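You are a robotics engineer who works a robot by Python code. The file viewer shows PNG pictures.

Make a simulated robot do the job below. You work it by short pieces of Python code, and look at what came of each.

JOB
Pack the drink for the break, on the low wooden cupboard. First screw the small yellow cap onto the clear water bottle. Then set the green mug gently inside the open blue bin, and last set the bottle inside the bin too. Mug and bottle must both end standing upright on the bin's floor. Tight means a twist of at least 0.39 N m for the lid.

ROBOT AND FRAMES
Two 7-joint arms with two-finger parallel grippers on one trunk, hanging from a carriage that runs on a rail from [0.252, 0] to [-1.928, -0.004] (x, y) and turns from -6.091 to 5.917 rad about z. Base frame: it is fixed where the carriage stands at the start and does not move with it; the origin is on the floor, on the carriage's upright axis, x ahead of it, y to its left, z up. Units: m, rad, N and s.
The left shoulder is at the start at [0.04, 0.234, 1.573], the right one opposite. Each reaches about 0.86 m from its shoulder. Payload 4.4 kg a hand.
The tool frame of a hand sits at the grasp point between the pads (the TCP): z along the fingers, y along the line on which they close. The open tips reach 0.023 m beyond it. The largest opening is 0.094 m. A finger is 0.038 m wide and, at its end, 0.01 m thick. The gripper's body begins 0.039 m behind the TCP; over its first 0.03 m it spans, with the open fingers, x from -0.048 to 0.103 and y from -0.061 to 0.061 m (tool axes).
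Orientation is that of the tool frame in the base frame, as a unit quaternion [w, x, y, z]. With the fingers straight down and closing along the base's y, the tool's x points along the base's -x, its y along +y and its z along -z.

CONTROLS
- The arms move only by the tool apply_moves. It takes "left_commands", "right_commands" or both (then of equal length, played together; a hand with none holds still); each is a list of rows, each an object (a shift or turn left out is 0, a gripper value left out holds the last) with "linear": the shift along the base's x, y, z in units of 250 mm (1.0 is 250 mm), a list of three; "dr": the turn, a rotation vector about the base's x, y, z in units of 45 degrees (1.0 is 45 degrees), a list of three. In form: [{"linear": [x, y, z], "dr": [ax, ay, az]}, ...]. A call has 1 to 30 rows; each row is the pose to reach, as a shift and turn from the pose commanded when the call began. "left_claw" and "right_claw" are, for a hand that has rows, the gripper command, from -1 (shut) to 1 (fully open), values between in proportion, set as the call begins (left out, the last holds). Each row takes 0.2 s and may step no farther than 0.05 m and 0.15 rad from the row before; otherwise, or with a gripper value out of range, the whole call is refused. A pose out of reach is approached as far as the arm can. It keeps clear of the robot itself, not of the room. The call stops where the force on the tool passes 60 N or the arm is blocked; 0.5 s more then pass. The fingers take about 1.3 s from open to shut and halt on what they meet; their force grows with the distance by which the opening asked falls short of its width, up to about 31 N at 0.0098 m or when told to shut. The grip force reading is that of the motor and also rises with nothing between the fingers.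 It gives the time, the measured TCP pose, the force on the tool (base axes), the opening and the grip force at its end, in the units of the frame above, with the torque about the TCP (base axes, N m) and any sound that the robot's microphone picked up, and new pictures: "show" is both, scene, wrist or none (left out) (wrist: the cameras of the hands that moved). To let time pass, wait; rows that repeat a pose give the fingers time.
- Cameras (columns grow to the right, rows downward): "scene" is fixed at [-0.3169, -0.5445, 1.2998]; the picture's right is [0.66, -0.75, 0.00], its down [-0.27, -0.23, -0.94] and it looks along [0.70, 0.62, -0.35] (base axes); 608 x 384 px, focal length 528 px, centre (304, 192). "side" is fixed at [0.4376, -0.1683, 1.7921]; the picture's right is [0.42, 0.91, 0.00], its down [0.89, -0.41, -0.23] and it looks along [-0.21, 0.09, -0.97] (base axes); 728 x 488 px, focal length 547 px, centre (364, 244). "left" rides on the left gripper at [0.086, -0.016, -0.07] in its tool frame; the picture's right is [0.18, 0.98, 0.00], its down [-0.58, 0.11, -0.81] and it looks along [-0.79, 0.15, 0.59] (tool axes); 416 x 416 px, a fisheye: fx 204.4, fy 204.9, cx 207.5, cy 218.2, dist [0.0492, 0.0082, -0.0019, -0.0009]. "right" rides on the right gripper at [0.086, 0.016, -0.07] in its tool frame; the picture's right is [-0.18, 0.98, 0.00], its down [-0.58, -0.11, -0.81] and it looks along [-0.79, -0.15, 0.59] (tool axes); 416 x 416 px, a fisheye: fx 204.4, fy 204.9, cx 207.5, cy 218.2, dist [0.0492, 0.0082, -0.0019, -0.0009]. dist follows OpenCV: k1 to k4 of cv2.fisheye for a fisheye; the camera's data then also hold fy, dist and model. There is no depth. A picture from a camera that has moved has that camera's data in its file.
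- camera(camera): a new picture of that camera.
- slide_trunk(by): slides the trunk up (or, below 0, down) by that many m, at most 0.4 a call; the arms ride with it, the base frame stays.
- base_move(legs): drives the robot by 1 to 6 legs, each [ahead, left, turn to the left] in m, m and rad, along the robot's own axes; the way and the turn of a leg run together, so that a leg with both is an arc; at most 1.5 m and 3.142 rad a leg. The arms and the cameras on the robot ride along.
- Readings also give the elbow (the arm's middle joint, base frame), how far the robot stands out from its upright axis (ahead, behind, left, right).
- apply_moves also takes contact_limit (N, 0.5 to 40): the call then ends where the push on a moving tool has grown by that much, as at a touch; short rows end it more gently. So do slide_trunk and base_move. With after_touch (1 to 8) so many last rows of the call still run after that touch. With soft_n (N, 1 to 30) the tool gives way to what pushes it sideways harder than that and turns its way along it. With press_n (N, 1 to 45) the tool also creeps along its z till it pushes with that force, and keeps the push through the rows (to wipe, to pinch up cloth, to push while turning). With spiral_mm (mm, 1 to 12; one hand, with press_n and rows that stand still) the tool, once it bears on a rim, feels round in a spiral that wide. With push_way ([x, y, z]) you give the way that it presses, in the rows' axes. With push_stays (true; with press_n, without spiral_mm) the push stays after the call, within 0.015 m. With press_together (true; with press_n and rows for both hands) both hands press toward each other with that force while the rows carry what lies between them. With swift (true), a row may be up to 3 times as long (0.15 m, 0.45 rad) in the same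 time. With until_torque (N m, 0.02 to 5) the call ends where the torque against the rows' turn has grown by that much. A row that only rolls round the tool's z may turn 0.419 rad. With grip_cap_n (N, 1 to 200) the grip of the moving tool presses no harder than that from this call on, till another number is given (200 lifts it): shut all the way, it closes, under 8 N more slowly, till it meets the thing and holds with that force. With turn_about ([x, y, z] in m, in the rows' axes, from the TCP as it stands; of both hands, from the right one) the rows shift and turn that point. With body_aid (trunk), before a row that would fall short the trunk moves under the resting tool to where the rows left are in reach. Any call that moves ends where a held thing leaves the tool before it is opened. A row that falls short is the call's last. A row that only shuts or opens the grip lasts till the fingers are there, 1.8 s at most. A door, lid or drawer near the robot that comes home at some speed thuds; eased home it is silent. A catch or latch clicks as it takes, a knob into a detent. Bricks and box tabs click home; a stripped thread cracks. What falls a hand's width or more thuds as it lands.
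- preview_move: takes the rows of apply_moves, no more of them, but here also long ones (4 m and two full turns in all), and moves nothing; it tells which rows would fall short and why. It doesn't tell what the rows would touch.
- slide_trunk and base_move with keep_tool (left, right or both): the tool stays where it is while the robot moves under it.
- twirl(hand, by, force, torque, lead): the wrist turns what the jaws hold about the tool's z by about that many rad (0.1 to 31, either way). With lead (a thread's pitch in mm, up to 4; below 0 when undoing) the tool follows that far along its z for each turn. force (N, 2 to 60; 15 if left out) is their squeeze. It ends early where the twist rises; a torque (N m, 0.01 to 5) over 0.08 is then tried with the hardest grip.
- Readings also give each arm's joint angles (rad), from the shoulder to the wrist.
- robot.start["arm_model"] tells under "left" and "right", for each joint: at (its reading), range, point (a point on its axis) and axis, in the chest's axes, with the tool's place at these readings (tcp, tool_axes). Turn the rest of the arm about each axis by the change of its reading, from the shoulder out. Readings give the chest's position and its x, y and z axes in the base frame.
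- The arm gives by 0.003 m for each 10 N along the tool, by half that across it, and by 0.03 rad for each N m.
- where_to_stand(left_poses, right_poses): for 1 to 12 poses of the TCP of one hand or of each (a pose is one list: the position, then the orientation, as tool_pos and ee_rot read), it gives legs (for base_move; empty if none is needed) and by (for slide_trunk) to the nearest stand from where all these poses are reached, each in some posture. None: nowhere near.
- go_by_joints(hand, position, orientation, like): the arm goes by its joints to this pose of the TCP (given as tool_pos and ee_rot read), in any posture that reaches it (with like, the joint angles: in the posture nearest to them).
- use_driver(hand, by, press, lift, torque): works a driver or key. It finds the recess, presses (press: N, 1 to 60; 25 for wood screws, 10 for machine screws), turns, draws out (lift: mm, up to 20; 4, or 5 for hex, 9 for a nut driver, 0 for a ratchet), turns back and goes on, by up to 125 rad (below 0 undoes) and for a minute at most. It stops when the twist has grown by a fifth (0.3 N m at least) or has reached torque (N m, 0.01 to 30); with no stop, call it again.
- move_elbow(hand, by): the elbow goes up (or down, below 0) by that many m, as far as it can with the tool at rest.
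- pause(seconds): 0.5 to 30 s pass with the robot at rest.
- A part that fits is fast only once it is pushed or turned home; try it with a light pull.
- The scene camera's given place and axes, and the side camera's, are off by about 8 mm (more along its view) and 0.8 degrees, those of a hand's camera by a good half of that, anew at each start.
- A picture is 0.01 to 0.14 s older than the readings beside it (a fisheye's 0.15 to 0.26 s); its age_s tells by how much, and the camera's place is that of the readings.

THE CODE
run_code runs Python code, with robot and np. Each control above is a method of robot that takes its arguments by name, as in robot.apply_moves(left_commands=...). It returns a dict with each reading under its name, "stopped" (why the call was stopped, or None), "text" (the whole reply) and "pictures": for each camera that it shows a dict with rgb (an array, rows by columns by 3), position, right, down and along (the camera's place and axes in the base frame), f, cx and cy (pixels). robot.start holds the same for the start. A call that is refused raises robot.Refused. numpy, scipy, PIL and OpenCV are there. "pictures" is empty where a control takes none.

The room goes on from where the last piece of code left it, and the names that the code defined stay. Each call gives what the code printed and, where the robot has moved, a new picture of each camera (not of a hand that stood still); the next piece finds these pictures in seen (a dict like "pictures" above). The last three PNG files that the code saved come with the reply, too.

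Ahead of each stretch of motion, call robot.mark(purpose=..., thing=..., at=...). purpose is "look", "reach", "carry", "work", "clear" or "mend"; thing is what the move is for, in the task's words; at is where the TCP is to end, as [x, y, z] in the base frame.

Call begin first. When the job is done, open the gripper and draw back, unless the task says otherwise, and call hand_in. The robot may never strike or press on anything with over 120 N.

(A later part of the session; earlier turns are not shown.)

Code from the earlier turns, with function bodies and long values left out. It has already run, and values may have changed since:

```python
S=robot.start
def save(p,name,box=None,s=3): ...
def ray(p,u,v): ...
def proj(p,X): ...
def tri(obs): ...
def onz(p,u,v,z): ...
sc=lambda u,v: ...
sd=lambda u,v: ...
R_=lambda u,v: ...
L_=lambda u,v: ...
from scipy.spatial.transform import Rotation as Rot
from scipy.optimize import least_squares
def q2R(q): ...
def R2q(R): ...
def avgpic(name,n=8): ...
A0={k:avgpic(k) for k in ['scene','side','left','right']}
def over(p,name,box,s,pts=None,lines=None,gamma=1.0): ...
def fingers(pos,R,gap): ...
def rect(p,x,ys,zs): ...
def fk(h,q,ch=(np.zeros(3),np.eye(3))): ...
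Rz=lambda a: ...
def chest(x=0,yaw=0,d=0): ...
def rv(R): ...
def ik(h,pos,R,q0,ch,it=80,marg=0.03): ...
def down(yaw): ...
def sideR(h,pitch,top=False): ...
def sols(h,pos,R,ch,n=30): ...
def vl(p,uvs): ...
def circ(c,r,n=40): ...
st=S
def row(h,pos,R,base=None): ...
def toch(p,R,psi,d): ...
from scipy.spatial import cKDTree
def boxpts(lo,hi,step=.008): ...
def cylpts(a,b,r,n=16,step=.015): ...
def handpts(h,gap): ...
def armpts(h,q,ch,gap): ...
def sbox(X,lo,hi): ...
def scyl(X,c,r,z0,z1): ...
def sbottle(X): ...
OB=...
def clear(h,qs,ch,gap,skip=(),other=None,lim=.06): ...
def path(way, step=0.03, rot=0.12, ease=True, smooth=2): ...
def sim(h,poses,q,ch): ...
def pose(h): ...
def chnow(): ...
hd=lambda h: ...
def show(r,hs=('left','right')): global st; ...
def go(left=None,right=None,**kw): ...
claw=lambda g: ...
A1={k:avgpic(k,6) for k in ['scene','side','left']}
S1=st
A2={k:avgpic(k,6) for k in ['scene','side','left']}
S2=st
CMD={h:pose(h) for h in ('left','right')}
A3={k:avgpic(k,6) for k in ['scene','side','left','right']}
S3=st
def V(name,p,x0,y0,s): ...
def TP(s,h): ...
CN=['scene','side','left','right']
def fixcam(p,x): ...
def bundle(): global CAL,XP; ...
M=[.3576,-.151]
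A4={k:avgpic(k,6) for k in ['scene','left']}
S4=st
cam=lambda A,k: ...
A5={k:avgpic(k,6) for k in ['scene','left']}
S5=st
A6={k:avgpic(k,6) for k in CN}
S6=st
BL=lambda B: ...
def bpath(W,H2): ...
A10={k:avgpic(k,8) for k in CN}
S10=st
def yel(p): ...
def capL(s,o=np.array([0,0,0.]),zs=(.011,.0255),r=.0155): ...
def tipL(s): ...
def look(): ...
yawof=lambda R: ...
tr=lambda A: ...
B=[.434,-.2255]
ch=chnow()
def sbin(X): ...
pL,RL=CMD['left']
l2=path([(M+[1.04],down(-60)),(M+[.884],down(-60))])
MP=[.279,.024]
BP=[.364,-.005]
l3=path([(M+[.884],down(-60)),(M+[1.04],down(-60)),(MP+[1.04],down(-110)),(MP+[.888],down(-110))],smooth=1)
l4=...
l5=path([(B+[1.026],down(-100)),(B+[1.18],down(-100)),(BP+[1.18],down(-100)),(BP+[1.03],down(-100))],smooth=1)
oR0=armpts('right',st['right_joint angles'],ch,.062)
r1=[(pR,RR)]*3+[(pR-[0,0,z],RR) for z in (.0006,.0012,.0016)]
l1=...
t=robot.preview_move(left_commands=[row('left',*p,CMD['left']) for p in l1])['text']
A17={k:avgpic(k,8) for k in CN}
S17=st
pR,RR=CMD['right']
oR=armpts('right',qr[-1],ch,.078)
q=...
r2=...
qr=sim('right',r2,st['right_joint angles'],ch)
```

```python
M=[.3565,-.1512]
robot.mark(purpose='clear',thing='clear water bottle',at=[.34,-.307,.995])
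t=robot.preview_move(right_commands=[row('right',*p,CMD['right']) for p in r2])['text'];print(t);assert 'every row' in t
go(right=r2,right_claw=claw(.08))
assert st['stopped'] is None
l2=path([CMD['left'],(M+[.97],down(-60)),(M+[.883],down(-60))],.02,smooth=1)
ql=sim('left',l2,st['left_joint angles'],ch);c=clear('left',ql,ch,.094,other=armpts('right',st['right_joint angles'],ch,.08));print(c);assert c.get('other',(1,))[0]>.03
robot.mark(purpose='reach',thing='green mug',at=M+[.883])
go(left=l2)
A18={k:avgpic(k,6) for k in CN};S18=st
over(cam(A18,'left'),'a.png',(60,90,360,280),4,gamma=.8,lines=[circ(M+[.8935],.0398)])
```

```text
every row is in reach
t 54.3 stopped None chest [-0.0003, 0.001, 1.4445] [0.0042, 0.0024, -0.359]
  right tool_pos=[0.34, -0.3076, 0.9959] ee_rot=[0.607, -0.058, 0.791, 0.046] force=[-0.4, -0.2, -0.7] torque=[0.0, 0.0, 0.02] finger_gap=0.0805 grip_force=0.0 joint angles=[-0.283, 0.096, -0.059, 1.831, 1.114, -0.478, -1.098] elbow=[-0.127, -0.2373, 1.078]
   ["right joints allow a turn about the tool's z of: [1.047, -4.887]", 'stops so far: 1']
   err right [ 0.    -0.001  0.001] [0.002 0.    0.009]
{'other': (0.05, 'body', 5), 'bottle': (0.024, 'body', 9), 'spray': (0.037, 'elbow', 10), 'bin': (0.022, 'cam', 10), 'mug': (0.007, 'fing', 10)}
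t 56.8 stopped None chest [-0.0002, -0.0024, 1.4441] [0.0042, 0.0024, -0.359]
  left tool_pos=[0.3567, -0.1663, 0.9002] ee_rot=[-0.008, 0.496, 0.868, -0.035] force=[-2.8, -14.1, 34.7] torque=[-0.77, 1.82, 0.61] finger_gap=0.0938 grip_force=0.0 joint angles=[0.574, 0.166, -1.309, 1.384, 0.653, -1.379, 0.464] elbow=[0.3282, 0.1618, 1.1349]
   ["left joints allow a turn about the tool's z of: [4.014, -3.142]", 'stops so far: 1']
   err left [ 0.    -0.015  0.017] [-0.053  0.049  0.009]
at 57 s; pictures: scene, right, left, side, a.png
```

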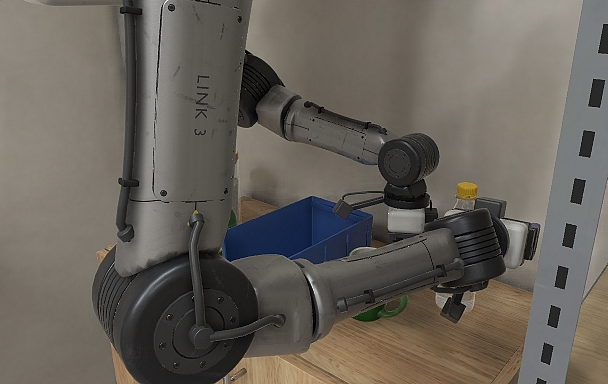

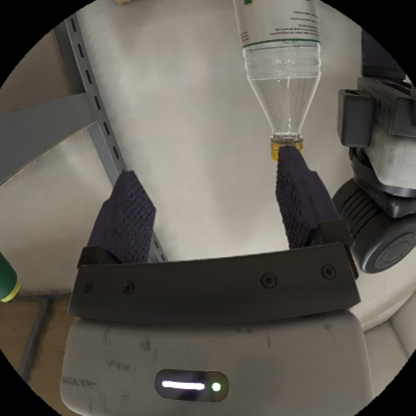

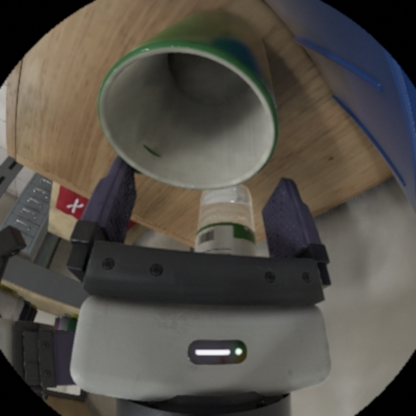

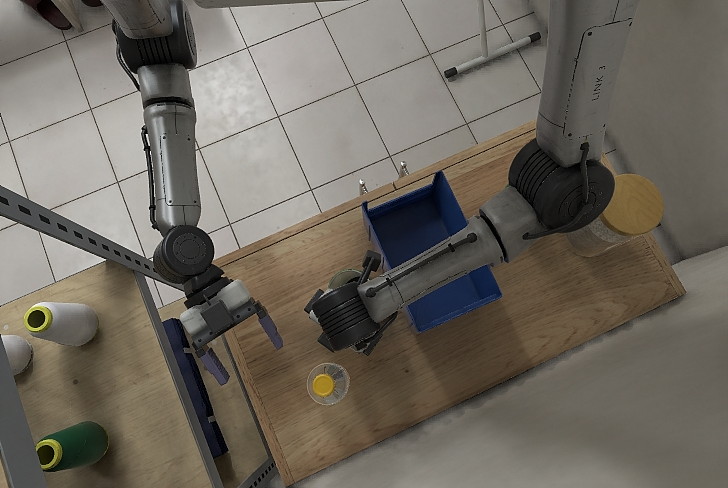

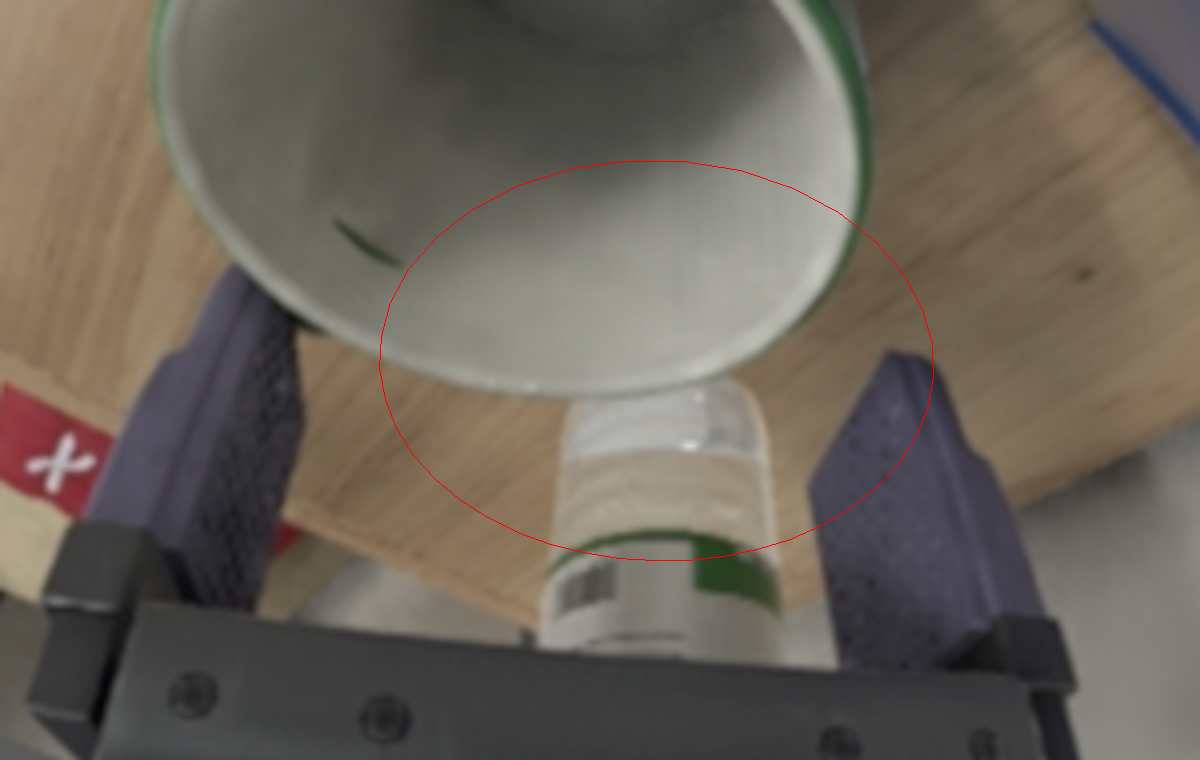

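```python
print(st['text'])
over(cam(A18,'left'),'a.png',(40,0,360,280),4,gamma=.6)
over(cam(A18,'scene'),'b.png',(300,170,500,340),6,gamma=.7,lines=[circ(M+[.8935],.0398),circ(M+[.799],.038)])
over(cam(A18,'side'),'c.png',(280,230,420,400),7,gamma=.6,lines=[circ(M+[.8935],.0398)])
F=np.array(st['left_force']);T=np.array(st['left_torque']);p,R=pose('left')
r=np.cross(F,T)/F.dot(F);print(R.T@r,R.T@F,[ (R.T@(r+s*F/np.linalg.norm(F)),p+r+s*F/np.linalg.norm(F)) for s in (0,-.01,-.02)])
print([np.round(x[0],3).tolist() for x in l2])
```

```text
time_s: 56.8
left_tool_pos: [0.3567, -0.1663, 0.9002]
left_ee_rot: [-0.008, 0.496, 0.868, -0.035]
left_force: [-2.8, -14.1, 34.7]
left_torque: [-0.77, 1.82, 0.61]
left_finger_gap: 0.0938
left_grip_force: 0.0
left_joint angles: [0.574, 0.166, -1.309, 1.384, 0.653, -1.379, 0.464]
left_elbow: [0.3282, 0.1618, 1.1349]
right_tool_pos: [0.3419, -0.3101, 0.995]
right_ee_rot: [0.608, -0.059, 0.791, 0.043]
right_force: [0.1, -0.9, -0.4]
right_torque: [0.0, -0.03, -0.01]
right_finger_gap: 0.0805
right_grip_force: 0.1
right_joint angles: [-0.283, 0.096, -0.063, 1.827, 1.119, -0.471, -1.107]
right_elbow: [-0.125, -0.2409, 1.0768]
left joints allow a turn about the tool's z of: [4.014, -3.142]
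trunk travel left (down, up): [-0.581, 0.189]
robot x, y, heading: [0.0042, 0.0024, -0.359]
stands out: [0.476, 0.094, 0.338, 0.326]
chest position: [-0.0002, -0.0024, 1.4441]
chest axes: [[0.9365, -0.3506, 0.0018], [0.3506, 0.9365, -0.0024], [-0.0008, 0.0029, 1.0]]
stops so far: 1
[ 0.011 -0.052  0.015] [-11.439 -11.923 -33.73 ] [(array([ 0.011, -0.052,  0.015]), array([ 0.306, -0.184,  0.889])), (array([ 0.014, -0.049,  0.024]), array([ 0.307, -0.18 ,  0.88 ])), (array([ 0.017, -0.046,  0.033]), array([ 0.307, -0.177,  0.87 ]))]
[[0.358, -0.142, 1.044], [0.357, -0.143, 1.03], [0.357, -0.146, 1.013], [0.357, -0.148, 0.995], [0.357, -0.15, 0.976], [0.356, -0.151, 0.958], [0.356, -0.151, 0.938], [0.356, -0.151, 0.921], [0.356, -0.151, 0.903], [0.356, -0.151, 0.889], [0.356, -0.151, 0.883]]
at 57 s; pictures: a.png, b.png, c.png
```

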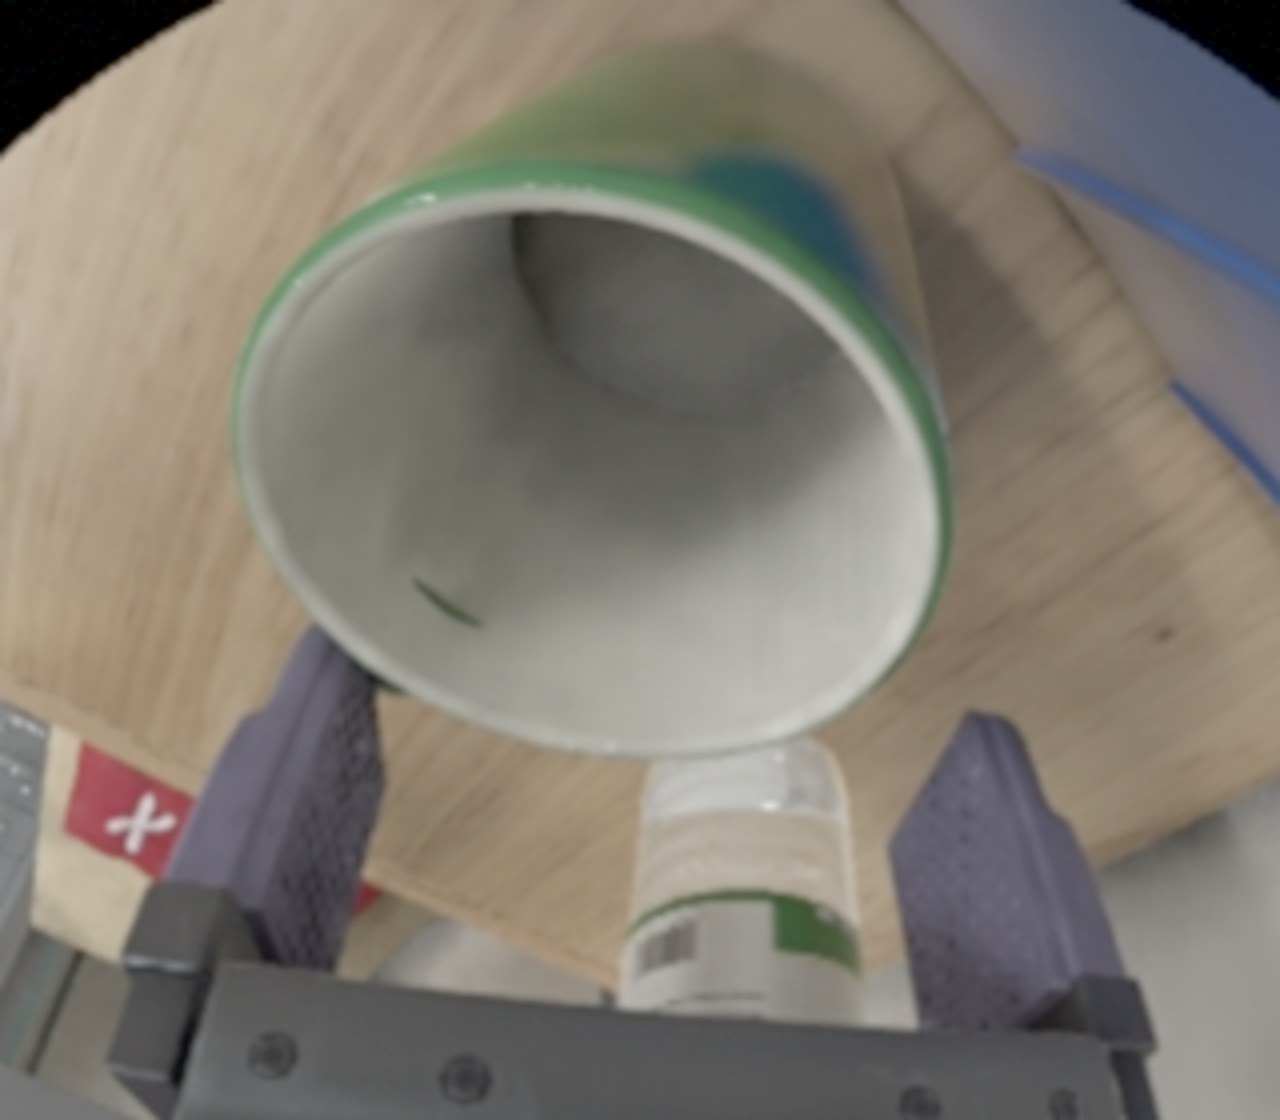

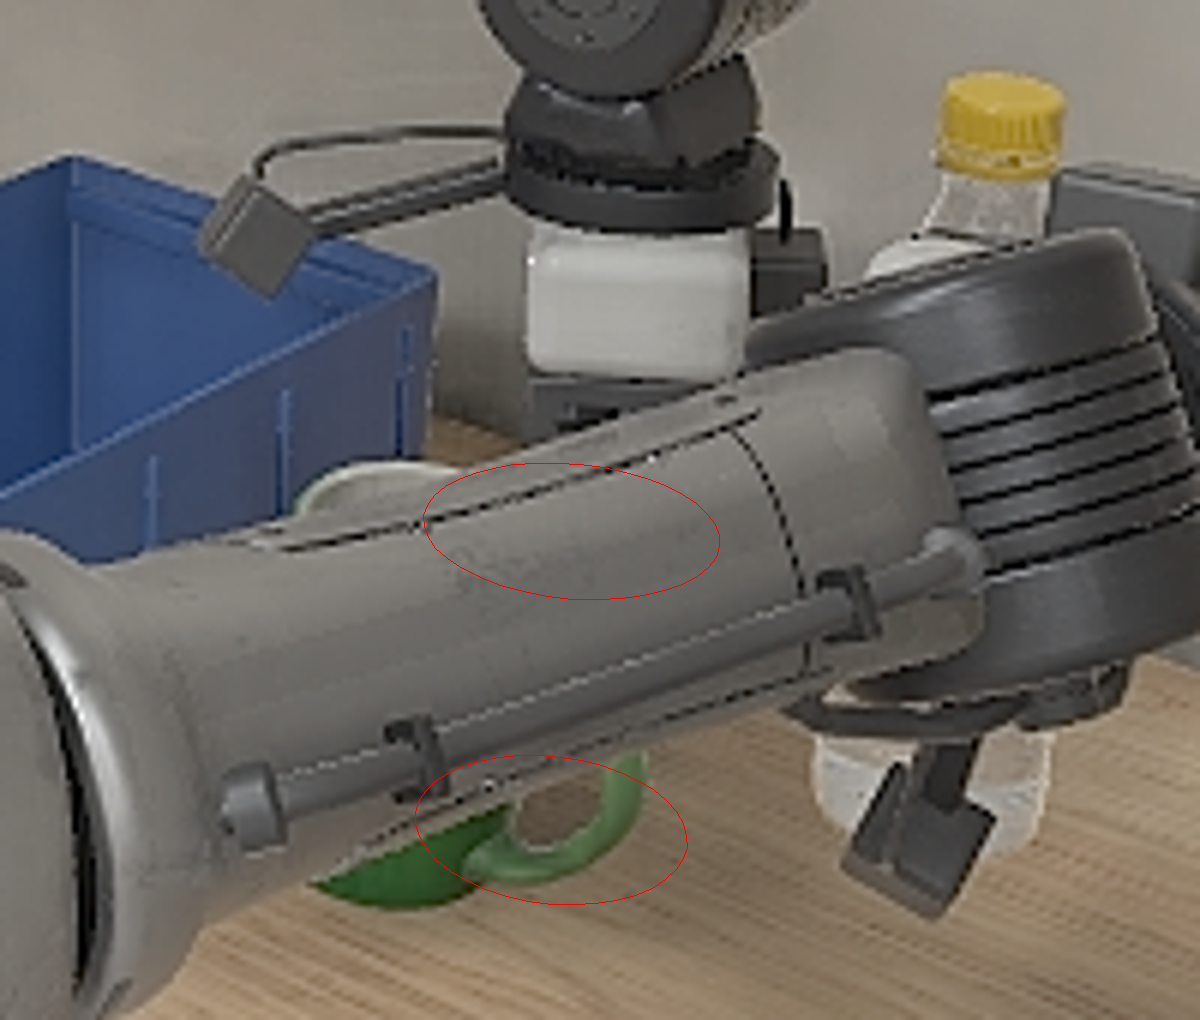

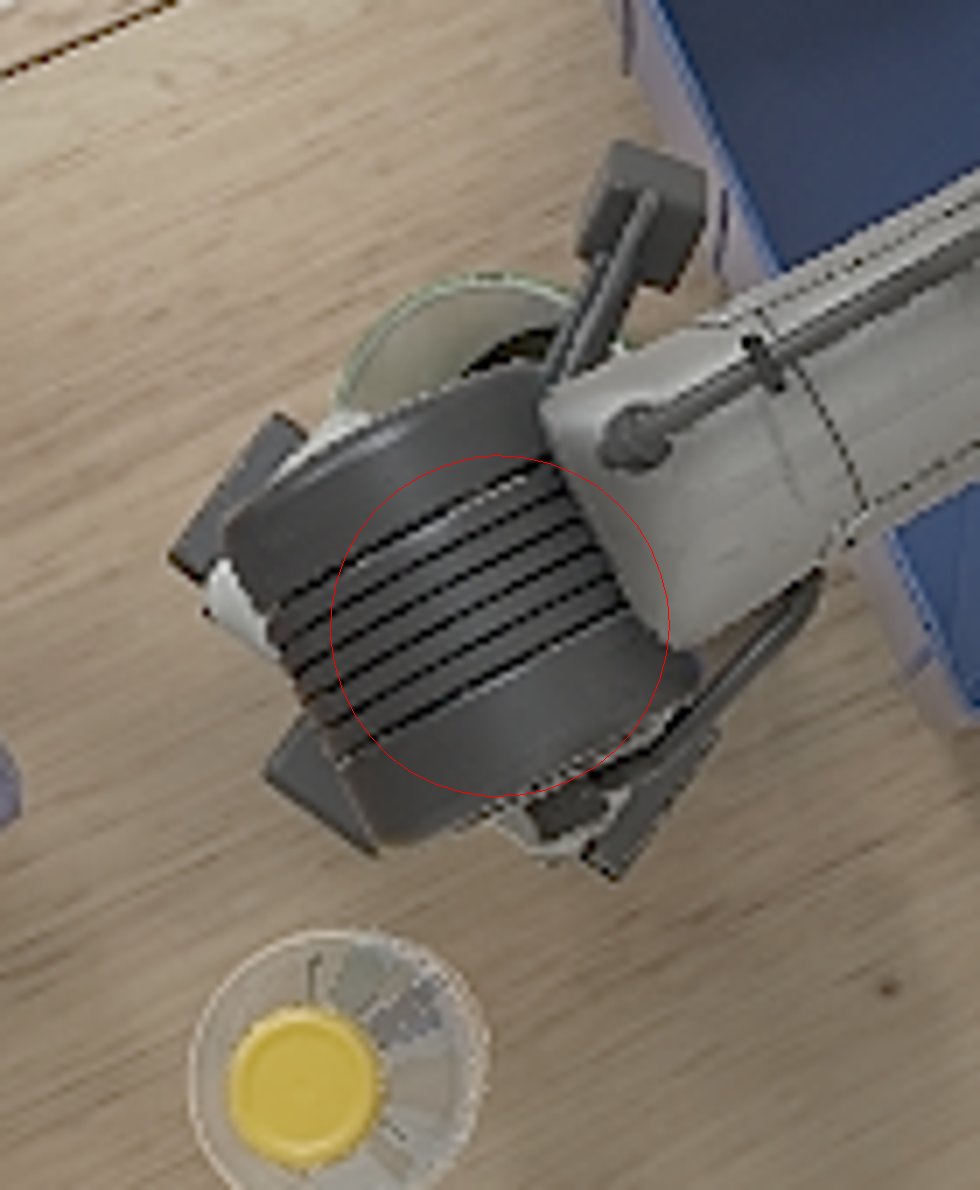

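```python
def fitmug(obs,x0,tilt=True):
    # obs: (camera, pixels, radius, depth under the rim)
    def res(x):
        Rm=Rot.from_rotvec([x[3],x[4],0]).as_matrix();out=[]
        for p,uv,r,dz in obs:
            c=proj(p,circ([0,0,-dz],r,1500)@Rm.T+x[:3]);out+=list(cKDTree(c).query(uv)[0])
        low=x[2]-.0965*Rm[2,2]-.037*np.hypot(Rm[0,2],Rm[1,2])
        return np.r_[out,(low-.797)/.001,[] if tilt else x[3:]*1e4]
    s=least_squares(res,x0,diff_step=None,x_scale=[.001]*3+[.01]*2);return s.x,np.abs(s.fun).mean()
cl_=cam(A18,'left');f=lambda L:np.array(L)/4+[39.5,-.5]
rim=f([(247,420),(300,280),(420,208),(560,196),(700,232),(820,315),(905,425),(935,530),(912,630),(830,715),(660,748),(500,730),(380,672),(290,575)])
flo=f([(513,235),(535,315),(590,375),(680,412),(770,405),(835,365)])
sdr=np.array([(338,400),(385,320),(480,278),(570,300)])/7+[280,230]
scr=np.array([(303,505),(335,478),(400,465)])/6+[300,170]
x,e=fitmug([(cl_,rim,.0382,0),(cl_,flo,.0335,.088),(cam(A18,'side'),sdr,.039,0),(cam(A18,'scene'),scr,.039,0)],np.array([.317,-.135,.897,.05,0]));print(x.round(4),e)
Rm=Rot.from_rotvec([x[3],x[4],0]).as_matrix();print('base',x[:3]-.0965*Rm[:,2])
Mo=M;M=[.3576,-.151]
for k in ('cam','fing','body'): print(k,[float(OB['mug'](armpts('right',q,ch,.08)[k]).min().round(3)) for q in qr])
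M=Mo
```

```text
[ 0.317 -0.136  0.898  0.177  0.012] 0.7311284325728229
base [ 0.315 -0.119  0.803]
cam [0.033, 0.033, 0.033, 0.033, 0.034, 0.036, 0.039, 0.042, 0.052, 0.066, 0.083, 0.098, 0.109, 0.113]
fing [0.007, 0.007, 0.007, 0.007, 0.012, 0.017, 0.027, 0.043, 0.057, 0.065, 0.075, 0.081, 0.085, 0.088]
body [0.006, 0.006, 0.006, 0.006, 0.012, 0.026, 0.044, 0.063, 0.078, 0.086, 0.096, 0.106, 0.114, 0.118]
at 57 s; pictures: none, as the robot has not moved
```

```python
zs=list(np.linspace(.883,.911,14)[1:])+[.917,.926,.934,.937]
robot.mark(purpose='mend',thing='green mug',at=M+[.937])
go(left=[(np.array(M+[z]),down(-60)) for z in zs])
A19={k:avgpic(k,6) for k in CN};S19=st
over(cam(A19,'left'),'a.png',(80,0,340,220),5,gamma=.7,lines=[circ([.315,-.1185,.8935],.0382)])
over(cam(A19,'side'),'c.png',(280,230,420,400),6,gamma=.6,lines=[circ([.315,-.1185,.8935],.0398)])
```

```text
t 60.5 stopped None chest [-0.0003, -0.001, 1.4453] [0.0042, 0.0024, -0.359]
  left tool_pos=[0.357, -0.1529, 0.9386] ee_rot=[0.001, 0.501, 0.865, 0.0] force=[-0.1, -0.4, -0.3] torque=[-0.01, -0.02, 0.0] finger_gap=0.0938 grip_force=0.1 joint angles=[0.611, 0.206, -1.325, 1.531, 0.641, -1.511, 0.536] elbow=[0.3449, 0.1703, 1.1426]
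   ["left joints allow a turn about the tool's z of: [4.014, -2.967]", 'stops so far: 1']
   err left [ 0.001 -0.002  0.002] [-0.001 -0.002 -0.003]
at 61 s; pictures: scene, right, left, side, a.png, c.png
```

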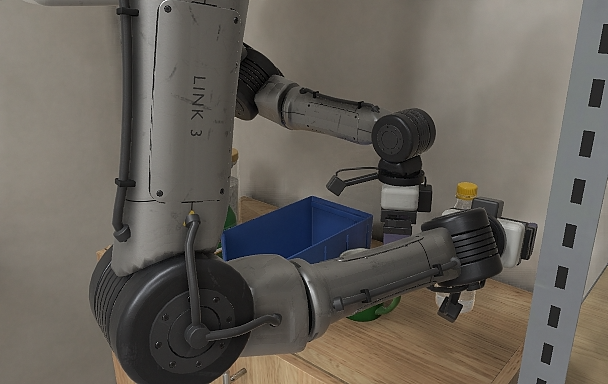

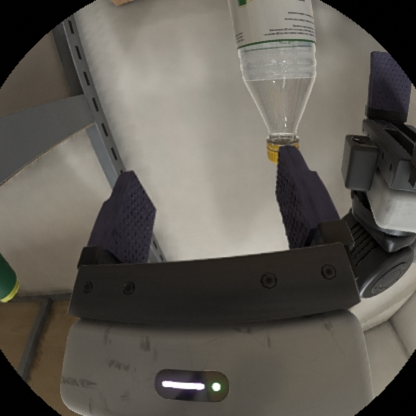

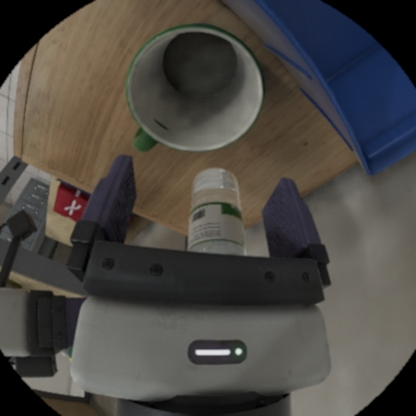

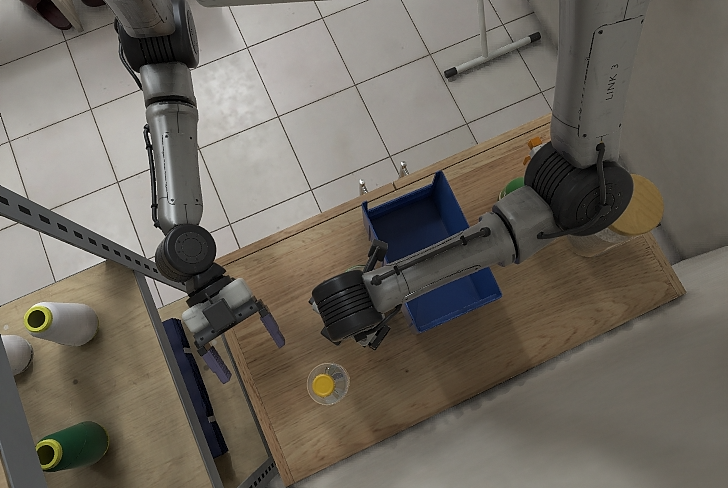

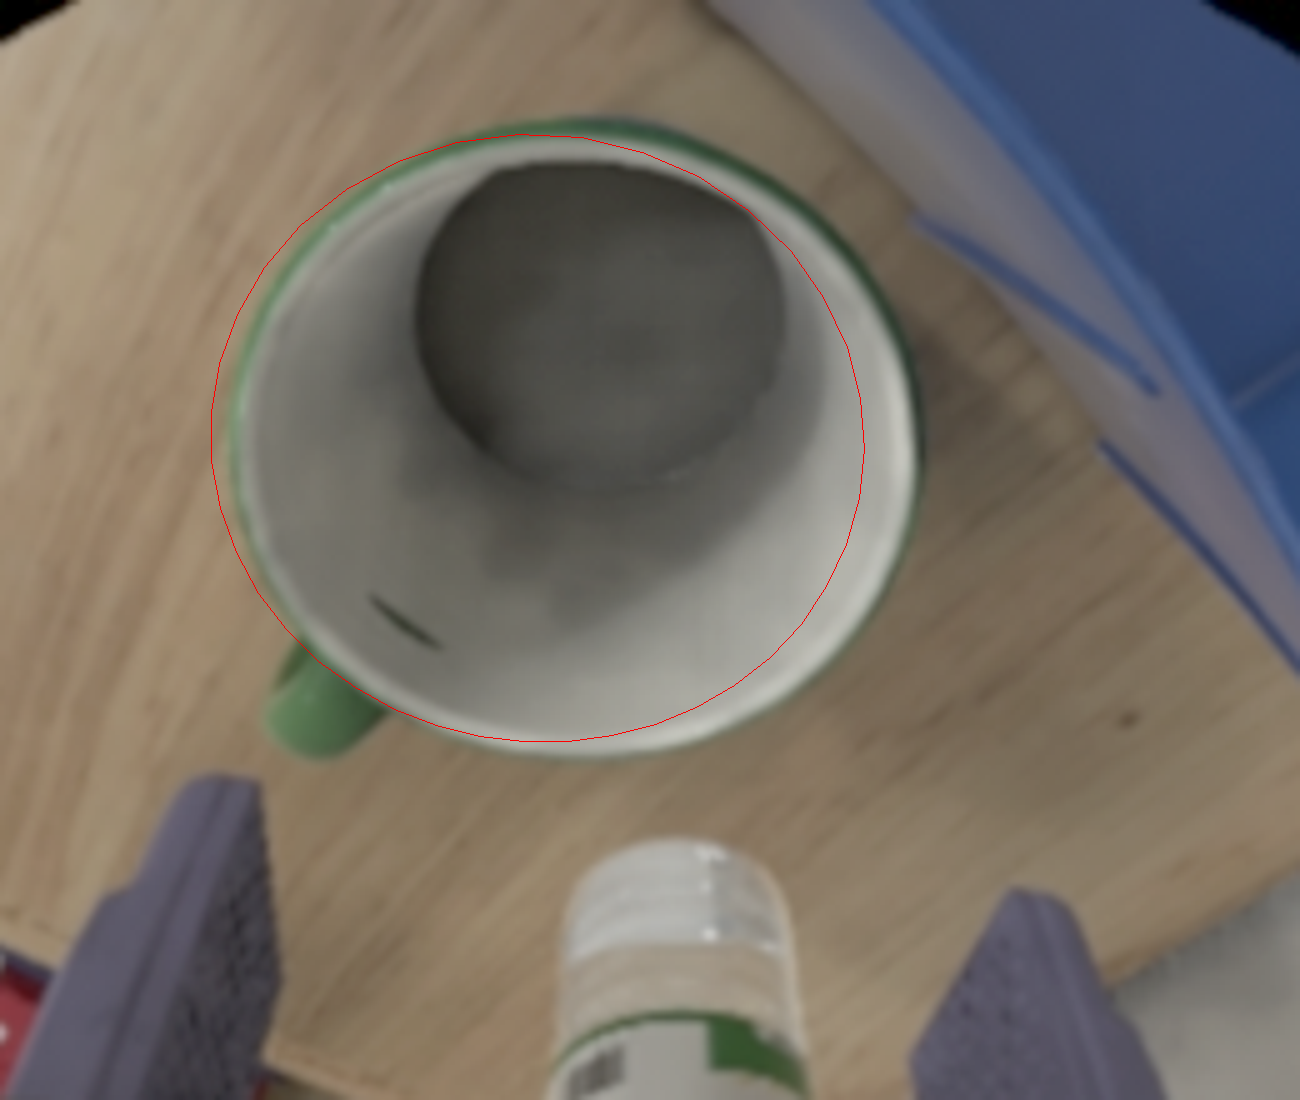

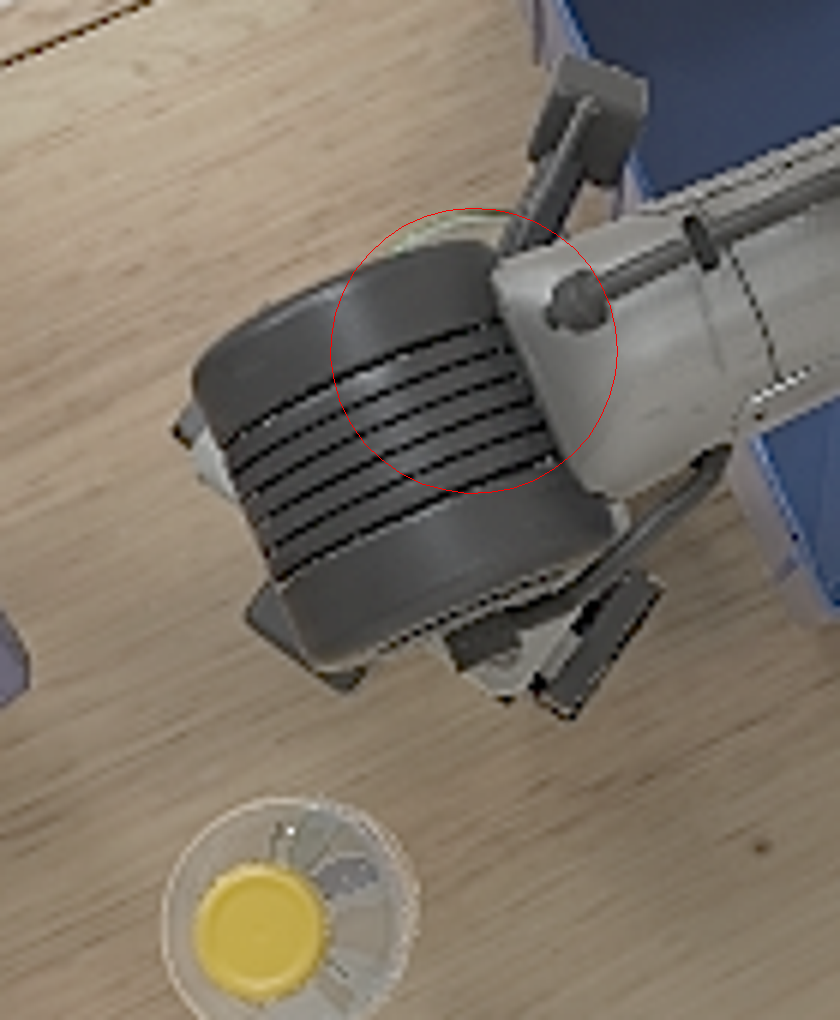

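```python
cl_=cam(A19,'left');f=lambda L:np.array(L)/5+[79.5,-.5]
rim=f([(243,420),(285,275),(390,187),(560,142),(700,172),(820,255),(890,355),(908,460),(872,590),(780,695),(600,749),(450,728),(330,660),(262,540)])
flo=f([(415,315),(440,220),(445,405),(520,468),(600,488),(700,467),(770,390),(785,300)])
x,e=fitmug([(cl_,rim,.0385,0),(cl_,flo,.0335,.088)],np.array([.319,-.116,.894,0.001,0.001]));print(x.round(4).tolist(),e)
Pp=np.array([onz(cl_,*u,.8935) for u in rim]);s=least_squares(lambda c:np.hypot(Pp[:,0]-c[0],Pp[:,1]-c[1])-c[2],[.319,-.116,.038]);print(s.x.round(4).tolist())
M=[float(v) for v in s.x[:2]]
hpnt=onz(cl_,*f([(312,722)])[0],.868);hang=np.degrees(np.arctan2(hpnt[1]-M[1],hpnt[0]-M[0]));print(hpnt,hang)
YM=-76
pl=path([CMD['left'],(M+[.932],down(YM))],.015)
ql=sim('left',pl+path([(M+[.932],down(YM)),(M+[.883],down(YM))]),st['left_joint angles'],ch);c=clear('left',ql,ch,.094,other=armpts('right',st['right_joint angles'],ch,.08));print(c)
assert c['spray'][0]>.02 and c['bin'][0]>.012
robot.mark(purpose='mend',thing='green mug',at=M+[.932])
go(left=pl)
A20={k:avgpic(k,6) for k in CN};S20=st
over(cam(A20,'left'),'a.png',(90,60,330,260),5,gamma=.7,lines=[circ(M+[.8935],s.x[2])]+[L-[0,0,.017] for L in tipL(st)])
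over(cam(A20,'side'),'c.png',(280,200,420,370),6,gamma=.6,lines=[circ(M+[.8935],.0398)])
```

```text
[0.3189, -0.1167, 0.895, 0.0142, -0.0021] 0.7111498322814415
[0.3192, -0.1169, 0.0389]
[ 0.314 -0.184  0.868] -94.21477682361241
{'bin': (0.022, 'body', 9), 'mug': (0.007, 'fing', 9), 'bottle': (0.039, 'body', 0), 'other': (0.052, 'body', 0), 'spray': (0.033, 'elbow', 9)}
t 62.1 stopped None chest [-0.0003, -0.0008, 1.4453] [0.0042, 0.0024, -0.359]
  left tool_pos=[0.3179, -0.1164, 0.9285] ee_rot=[-0.001, 0.617, 0.787, -0.001] force=[-0.2, 0.3, -0.3] torque=[0.02, 0.0, -0.04] finger_gap=0.0938 grip_force=0.2 joint angles=[0.592, 0.291, -1.424, 1.67, 0.63, -1.497, 0.37] elbow=[0.3428, 0.2056, 1.1424]
   ["left joints allow a turn about the tool's z of: [4.014, -3.491]", 'stops so far: 1']
   err left [-0.001  0.001 -0.004] [-0.     0.003 -0.003]
at 62 s; pictures: scene, left, side, a.png, c.png
```

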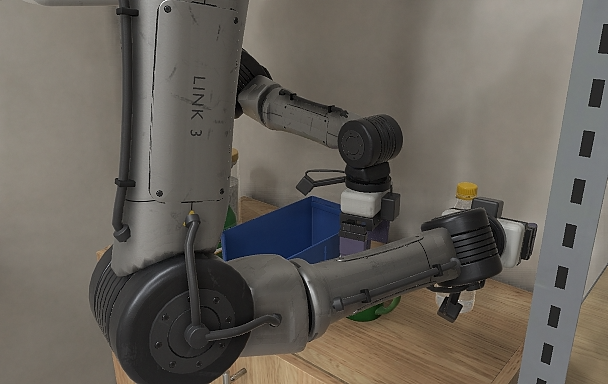

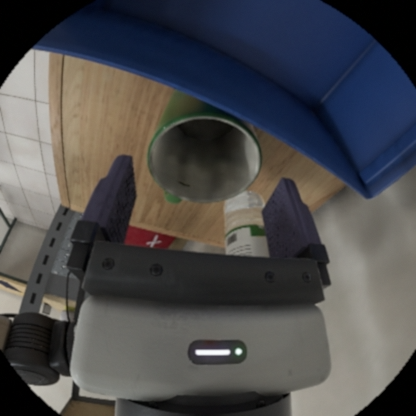

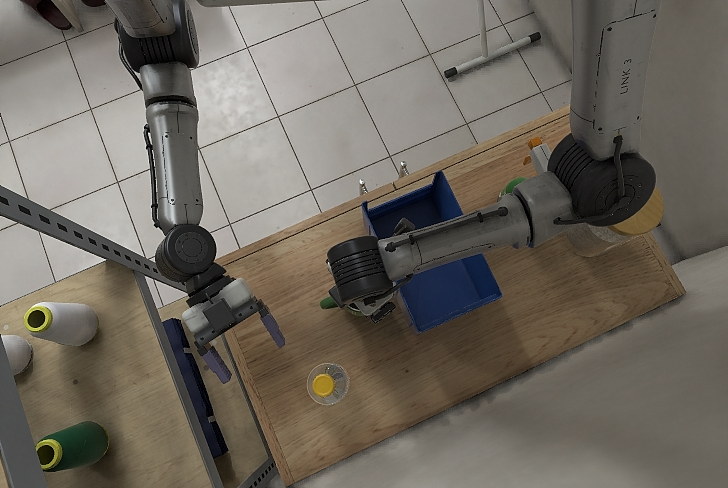

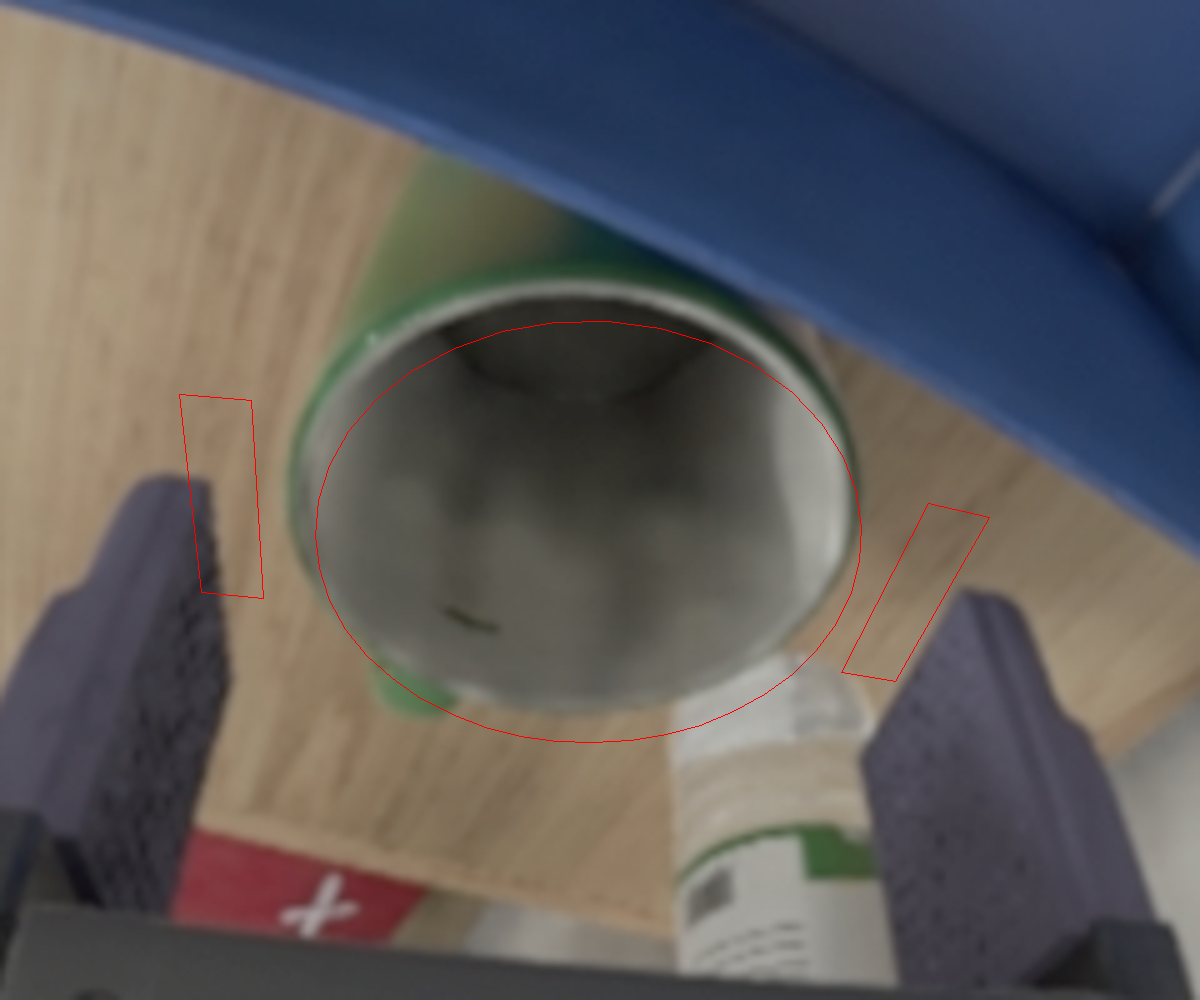

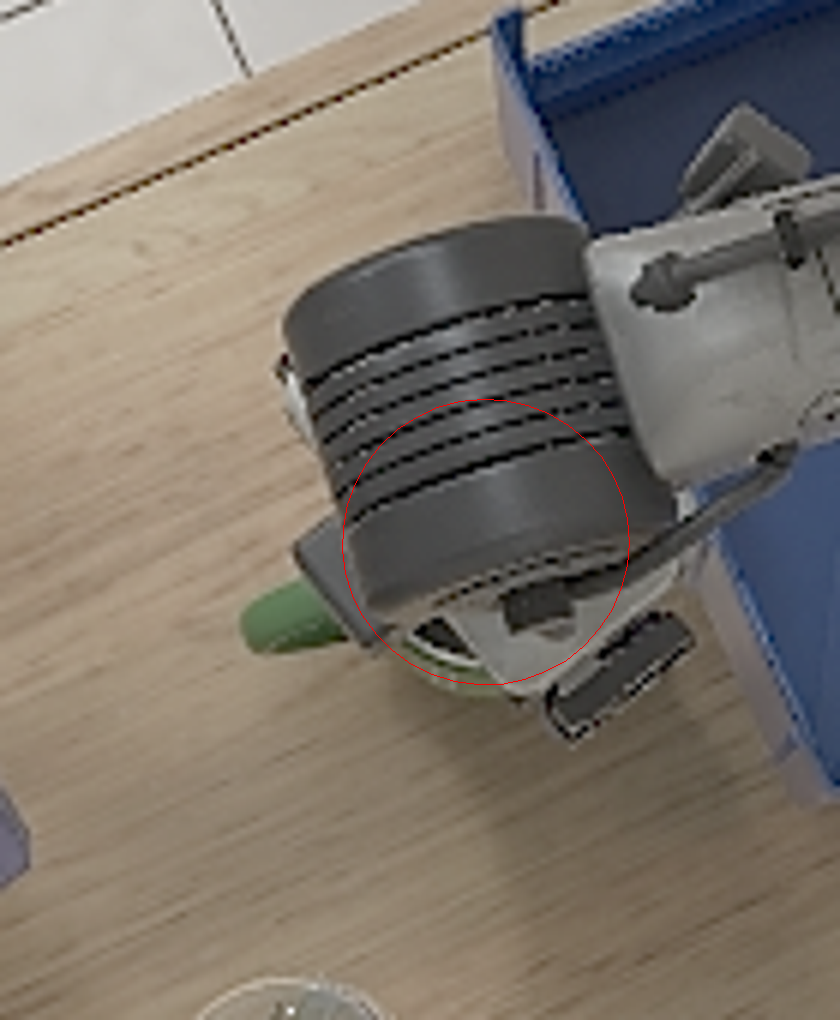

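```python
p0=A0['left'];tp,tR=TP(S,'left')
def toolcam(p):
    q=dict(p);q['position']=np.array([.086,-.016,-.07])
    Rs=[TP(s,'left')[1].T@np.c_[A['left']['right'],A['left']['down'],A['left']['along']] for s,A in [(S,A0),(S1,A1),(S2,A2),(S3,A3),(S4,A4),(S5,A5),(S6,A6),(S10,A10),(S17,A17)]]
    Ps=[TP(s,'left')[1].T@(A['left']['position']-TP(s,'left')[0]) for s,A in [(S,A0),(S1,A1),(S2,A2),(S3,A3),(S4,A4),(S5,A5),(S6,A6),(S10,A10),(S17,A17)]]
    q['position']=np.mean(Ps,0);q['right'],q['down'],q['along']=np.mean(Rs,0).T;return q
TC=toolcam(A20['left']);print(TC['position'].round(4))
def camtool(p):
    R=np.c_[p['right'],p['down'],p['along']]@np.c_[TC['right'],TC['down'],TC['along']].T;return p['position']-R@TC['position'],R
for A,s_ in [(A17,S17),(A19,S19),(A20,S20)]: print(camtool(A['left'])[0].round(4).tolist(),s_['left_tool_pos'])
f=lambda L:np.array(L)/5+[89.5,59.5]
rim=f([(300,490),(325,395),(385,338),(470,300),(570,287),(680,303),(770,350),(830,420),(850,500),(828,595),(750,670),(580,708),(450,685),(360,630),(315,565)])
tc=fixcam(TC,CAL['left'])
s=least_squares(lambda x:cKDTree(proj(tc,circ(x,.0387,2000))).query(rim)[0],[0.003,0,.036],x_scale=.001);print('tool frame',s.x.round(4).tolist(),s.fun.mean())
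p,R=camtool(A20['left']);print((p+R@s.x).round(4).tolist())
Pp=np.array([onz(cam(A20,'left'),*u,.8935) for u in rim]);s2=least_squares(lambda c:np.hypot(Pp[:,0]-c[0],Pp[:,1]-c[1])-c[2],[.319,-.116,.038]);print(s2.x.round(4).tolist())
```

```text
[ 0.086 -0.016 -0.071]
[0.3564, -0.1403, 1.0494] [0.3581, -0.1399, 1.0489]
[0.3569, -0.1514, 0.9381] [0.357, -0.1529, 0.9386]
[0.3174, -0.116, 0.9292] [0.3179, -0.1164, 0.9285]
tool frame [0.0023, -0.001, 0.0383] 0.64400502615363
[0.3158, -0.114, 0.8909]
[0.315, -0.1117, 0.0377]
at 62 s; pictures: none, as the robot has not moved
```

```python
M=[.3168,-.115]
robot.mark(purpose='reach',thing='green mug',at=M+[.882])
go(left=path([CMD['left'],(M+[.921],down(YM)),(M+[.882],down(YM))],.006,ease=False,smooth=1),contact_limit=3)
A21={k:avgpic(k,6) for k in CN};S21=st
over(cam(A21,'left'),'a.png',(70,100,350,280),4,gamma=.6,lines=[circ(M+[.8925],.0387)])
```

```text
t 64.5 stopped None chest [-0.0003, -0.0009, 1.4453] [0.0042, 0.0024, -0.359]
  left tool_pos=[0.3145, -0.1144, 0.8827] ee_rot=[-0.001, 0.616, 0.788, -0.001] force=[0.7, -0.1, 0.6] torque=[0.01, 0.02, -0.01] finger_gap=0.0938 grip_force=0.1 joint angles=[0.548, 0.262, -1.443, 1.529, 0.59, -1.382, 0.33] elbow=[0.3274, 0.2002, 1.1306]
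   ["left joints allow a turn about the tool's z of: [4.014, -3.491]", 'stops so far: 1']
   err left [-0.002  0.001  0.001] [-0.     0.003 -0.001]
at 65 s; pictures: scene, left, side, a.png
```

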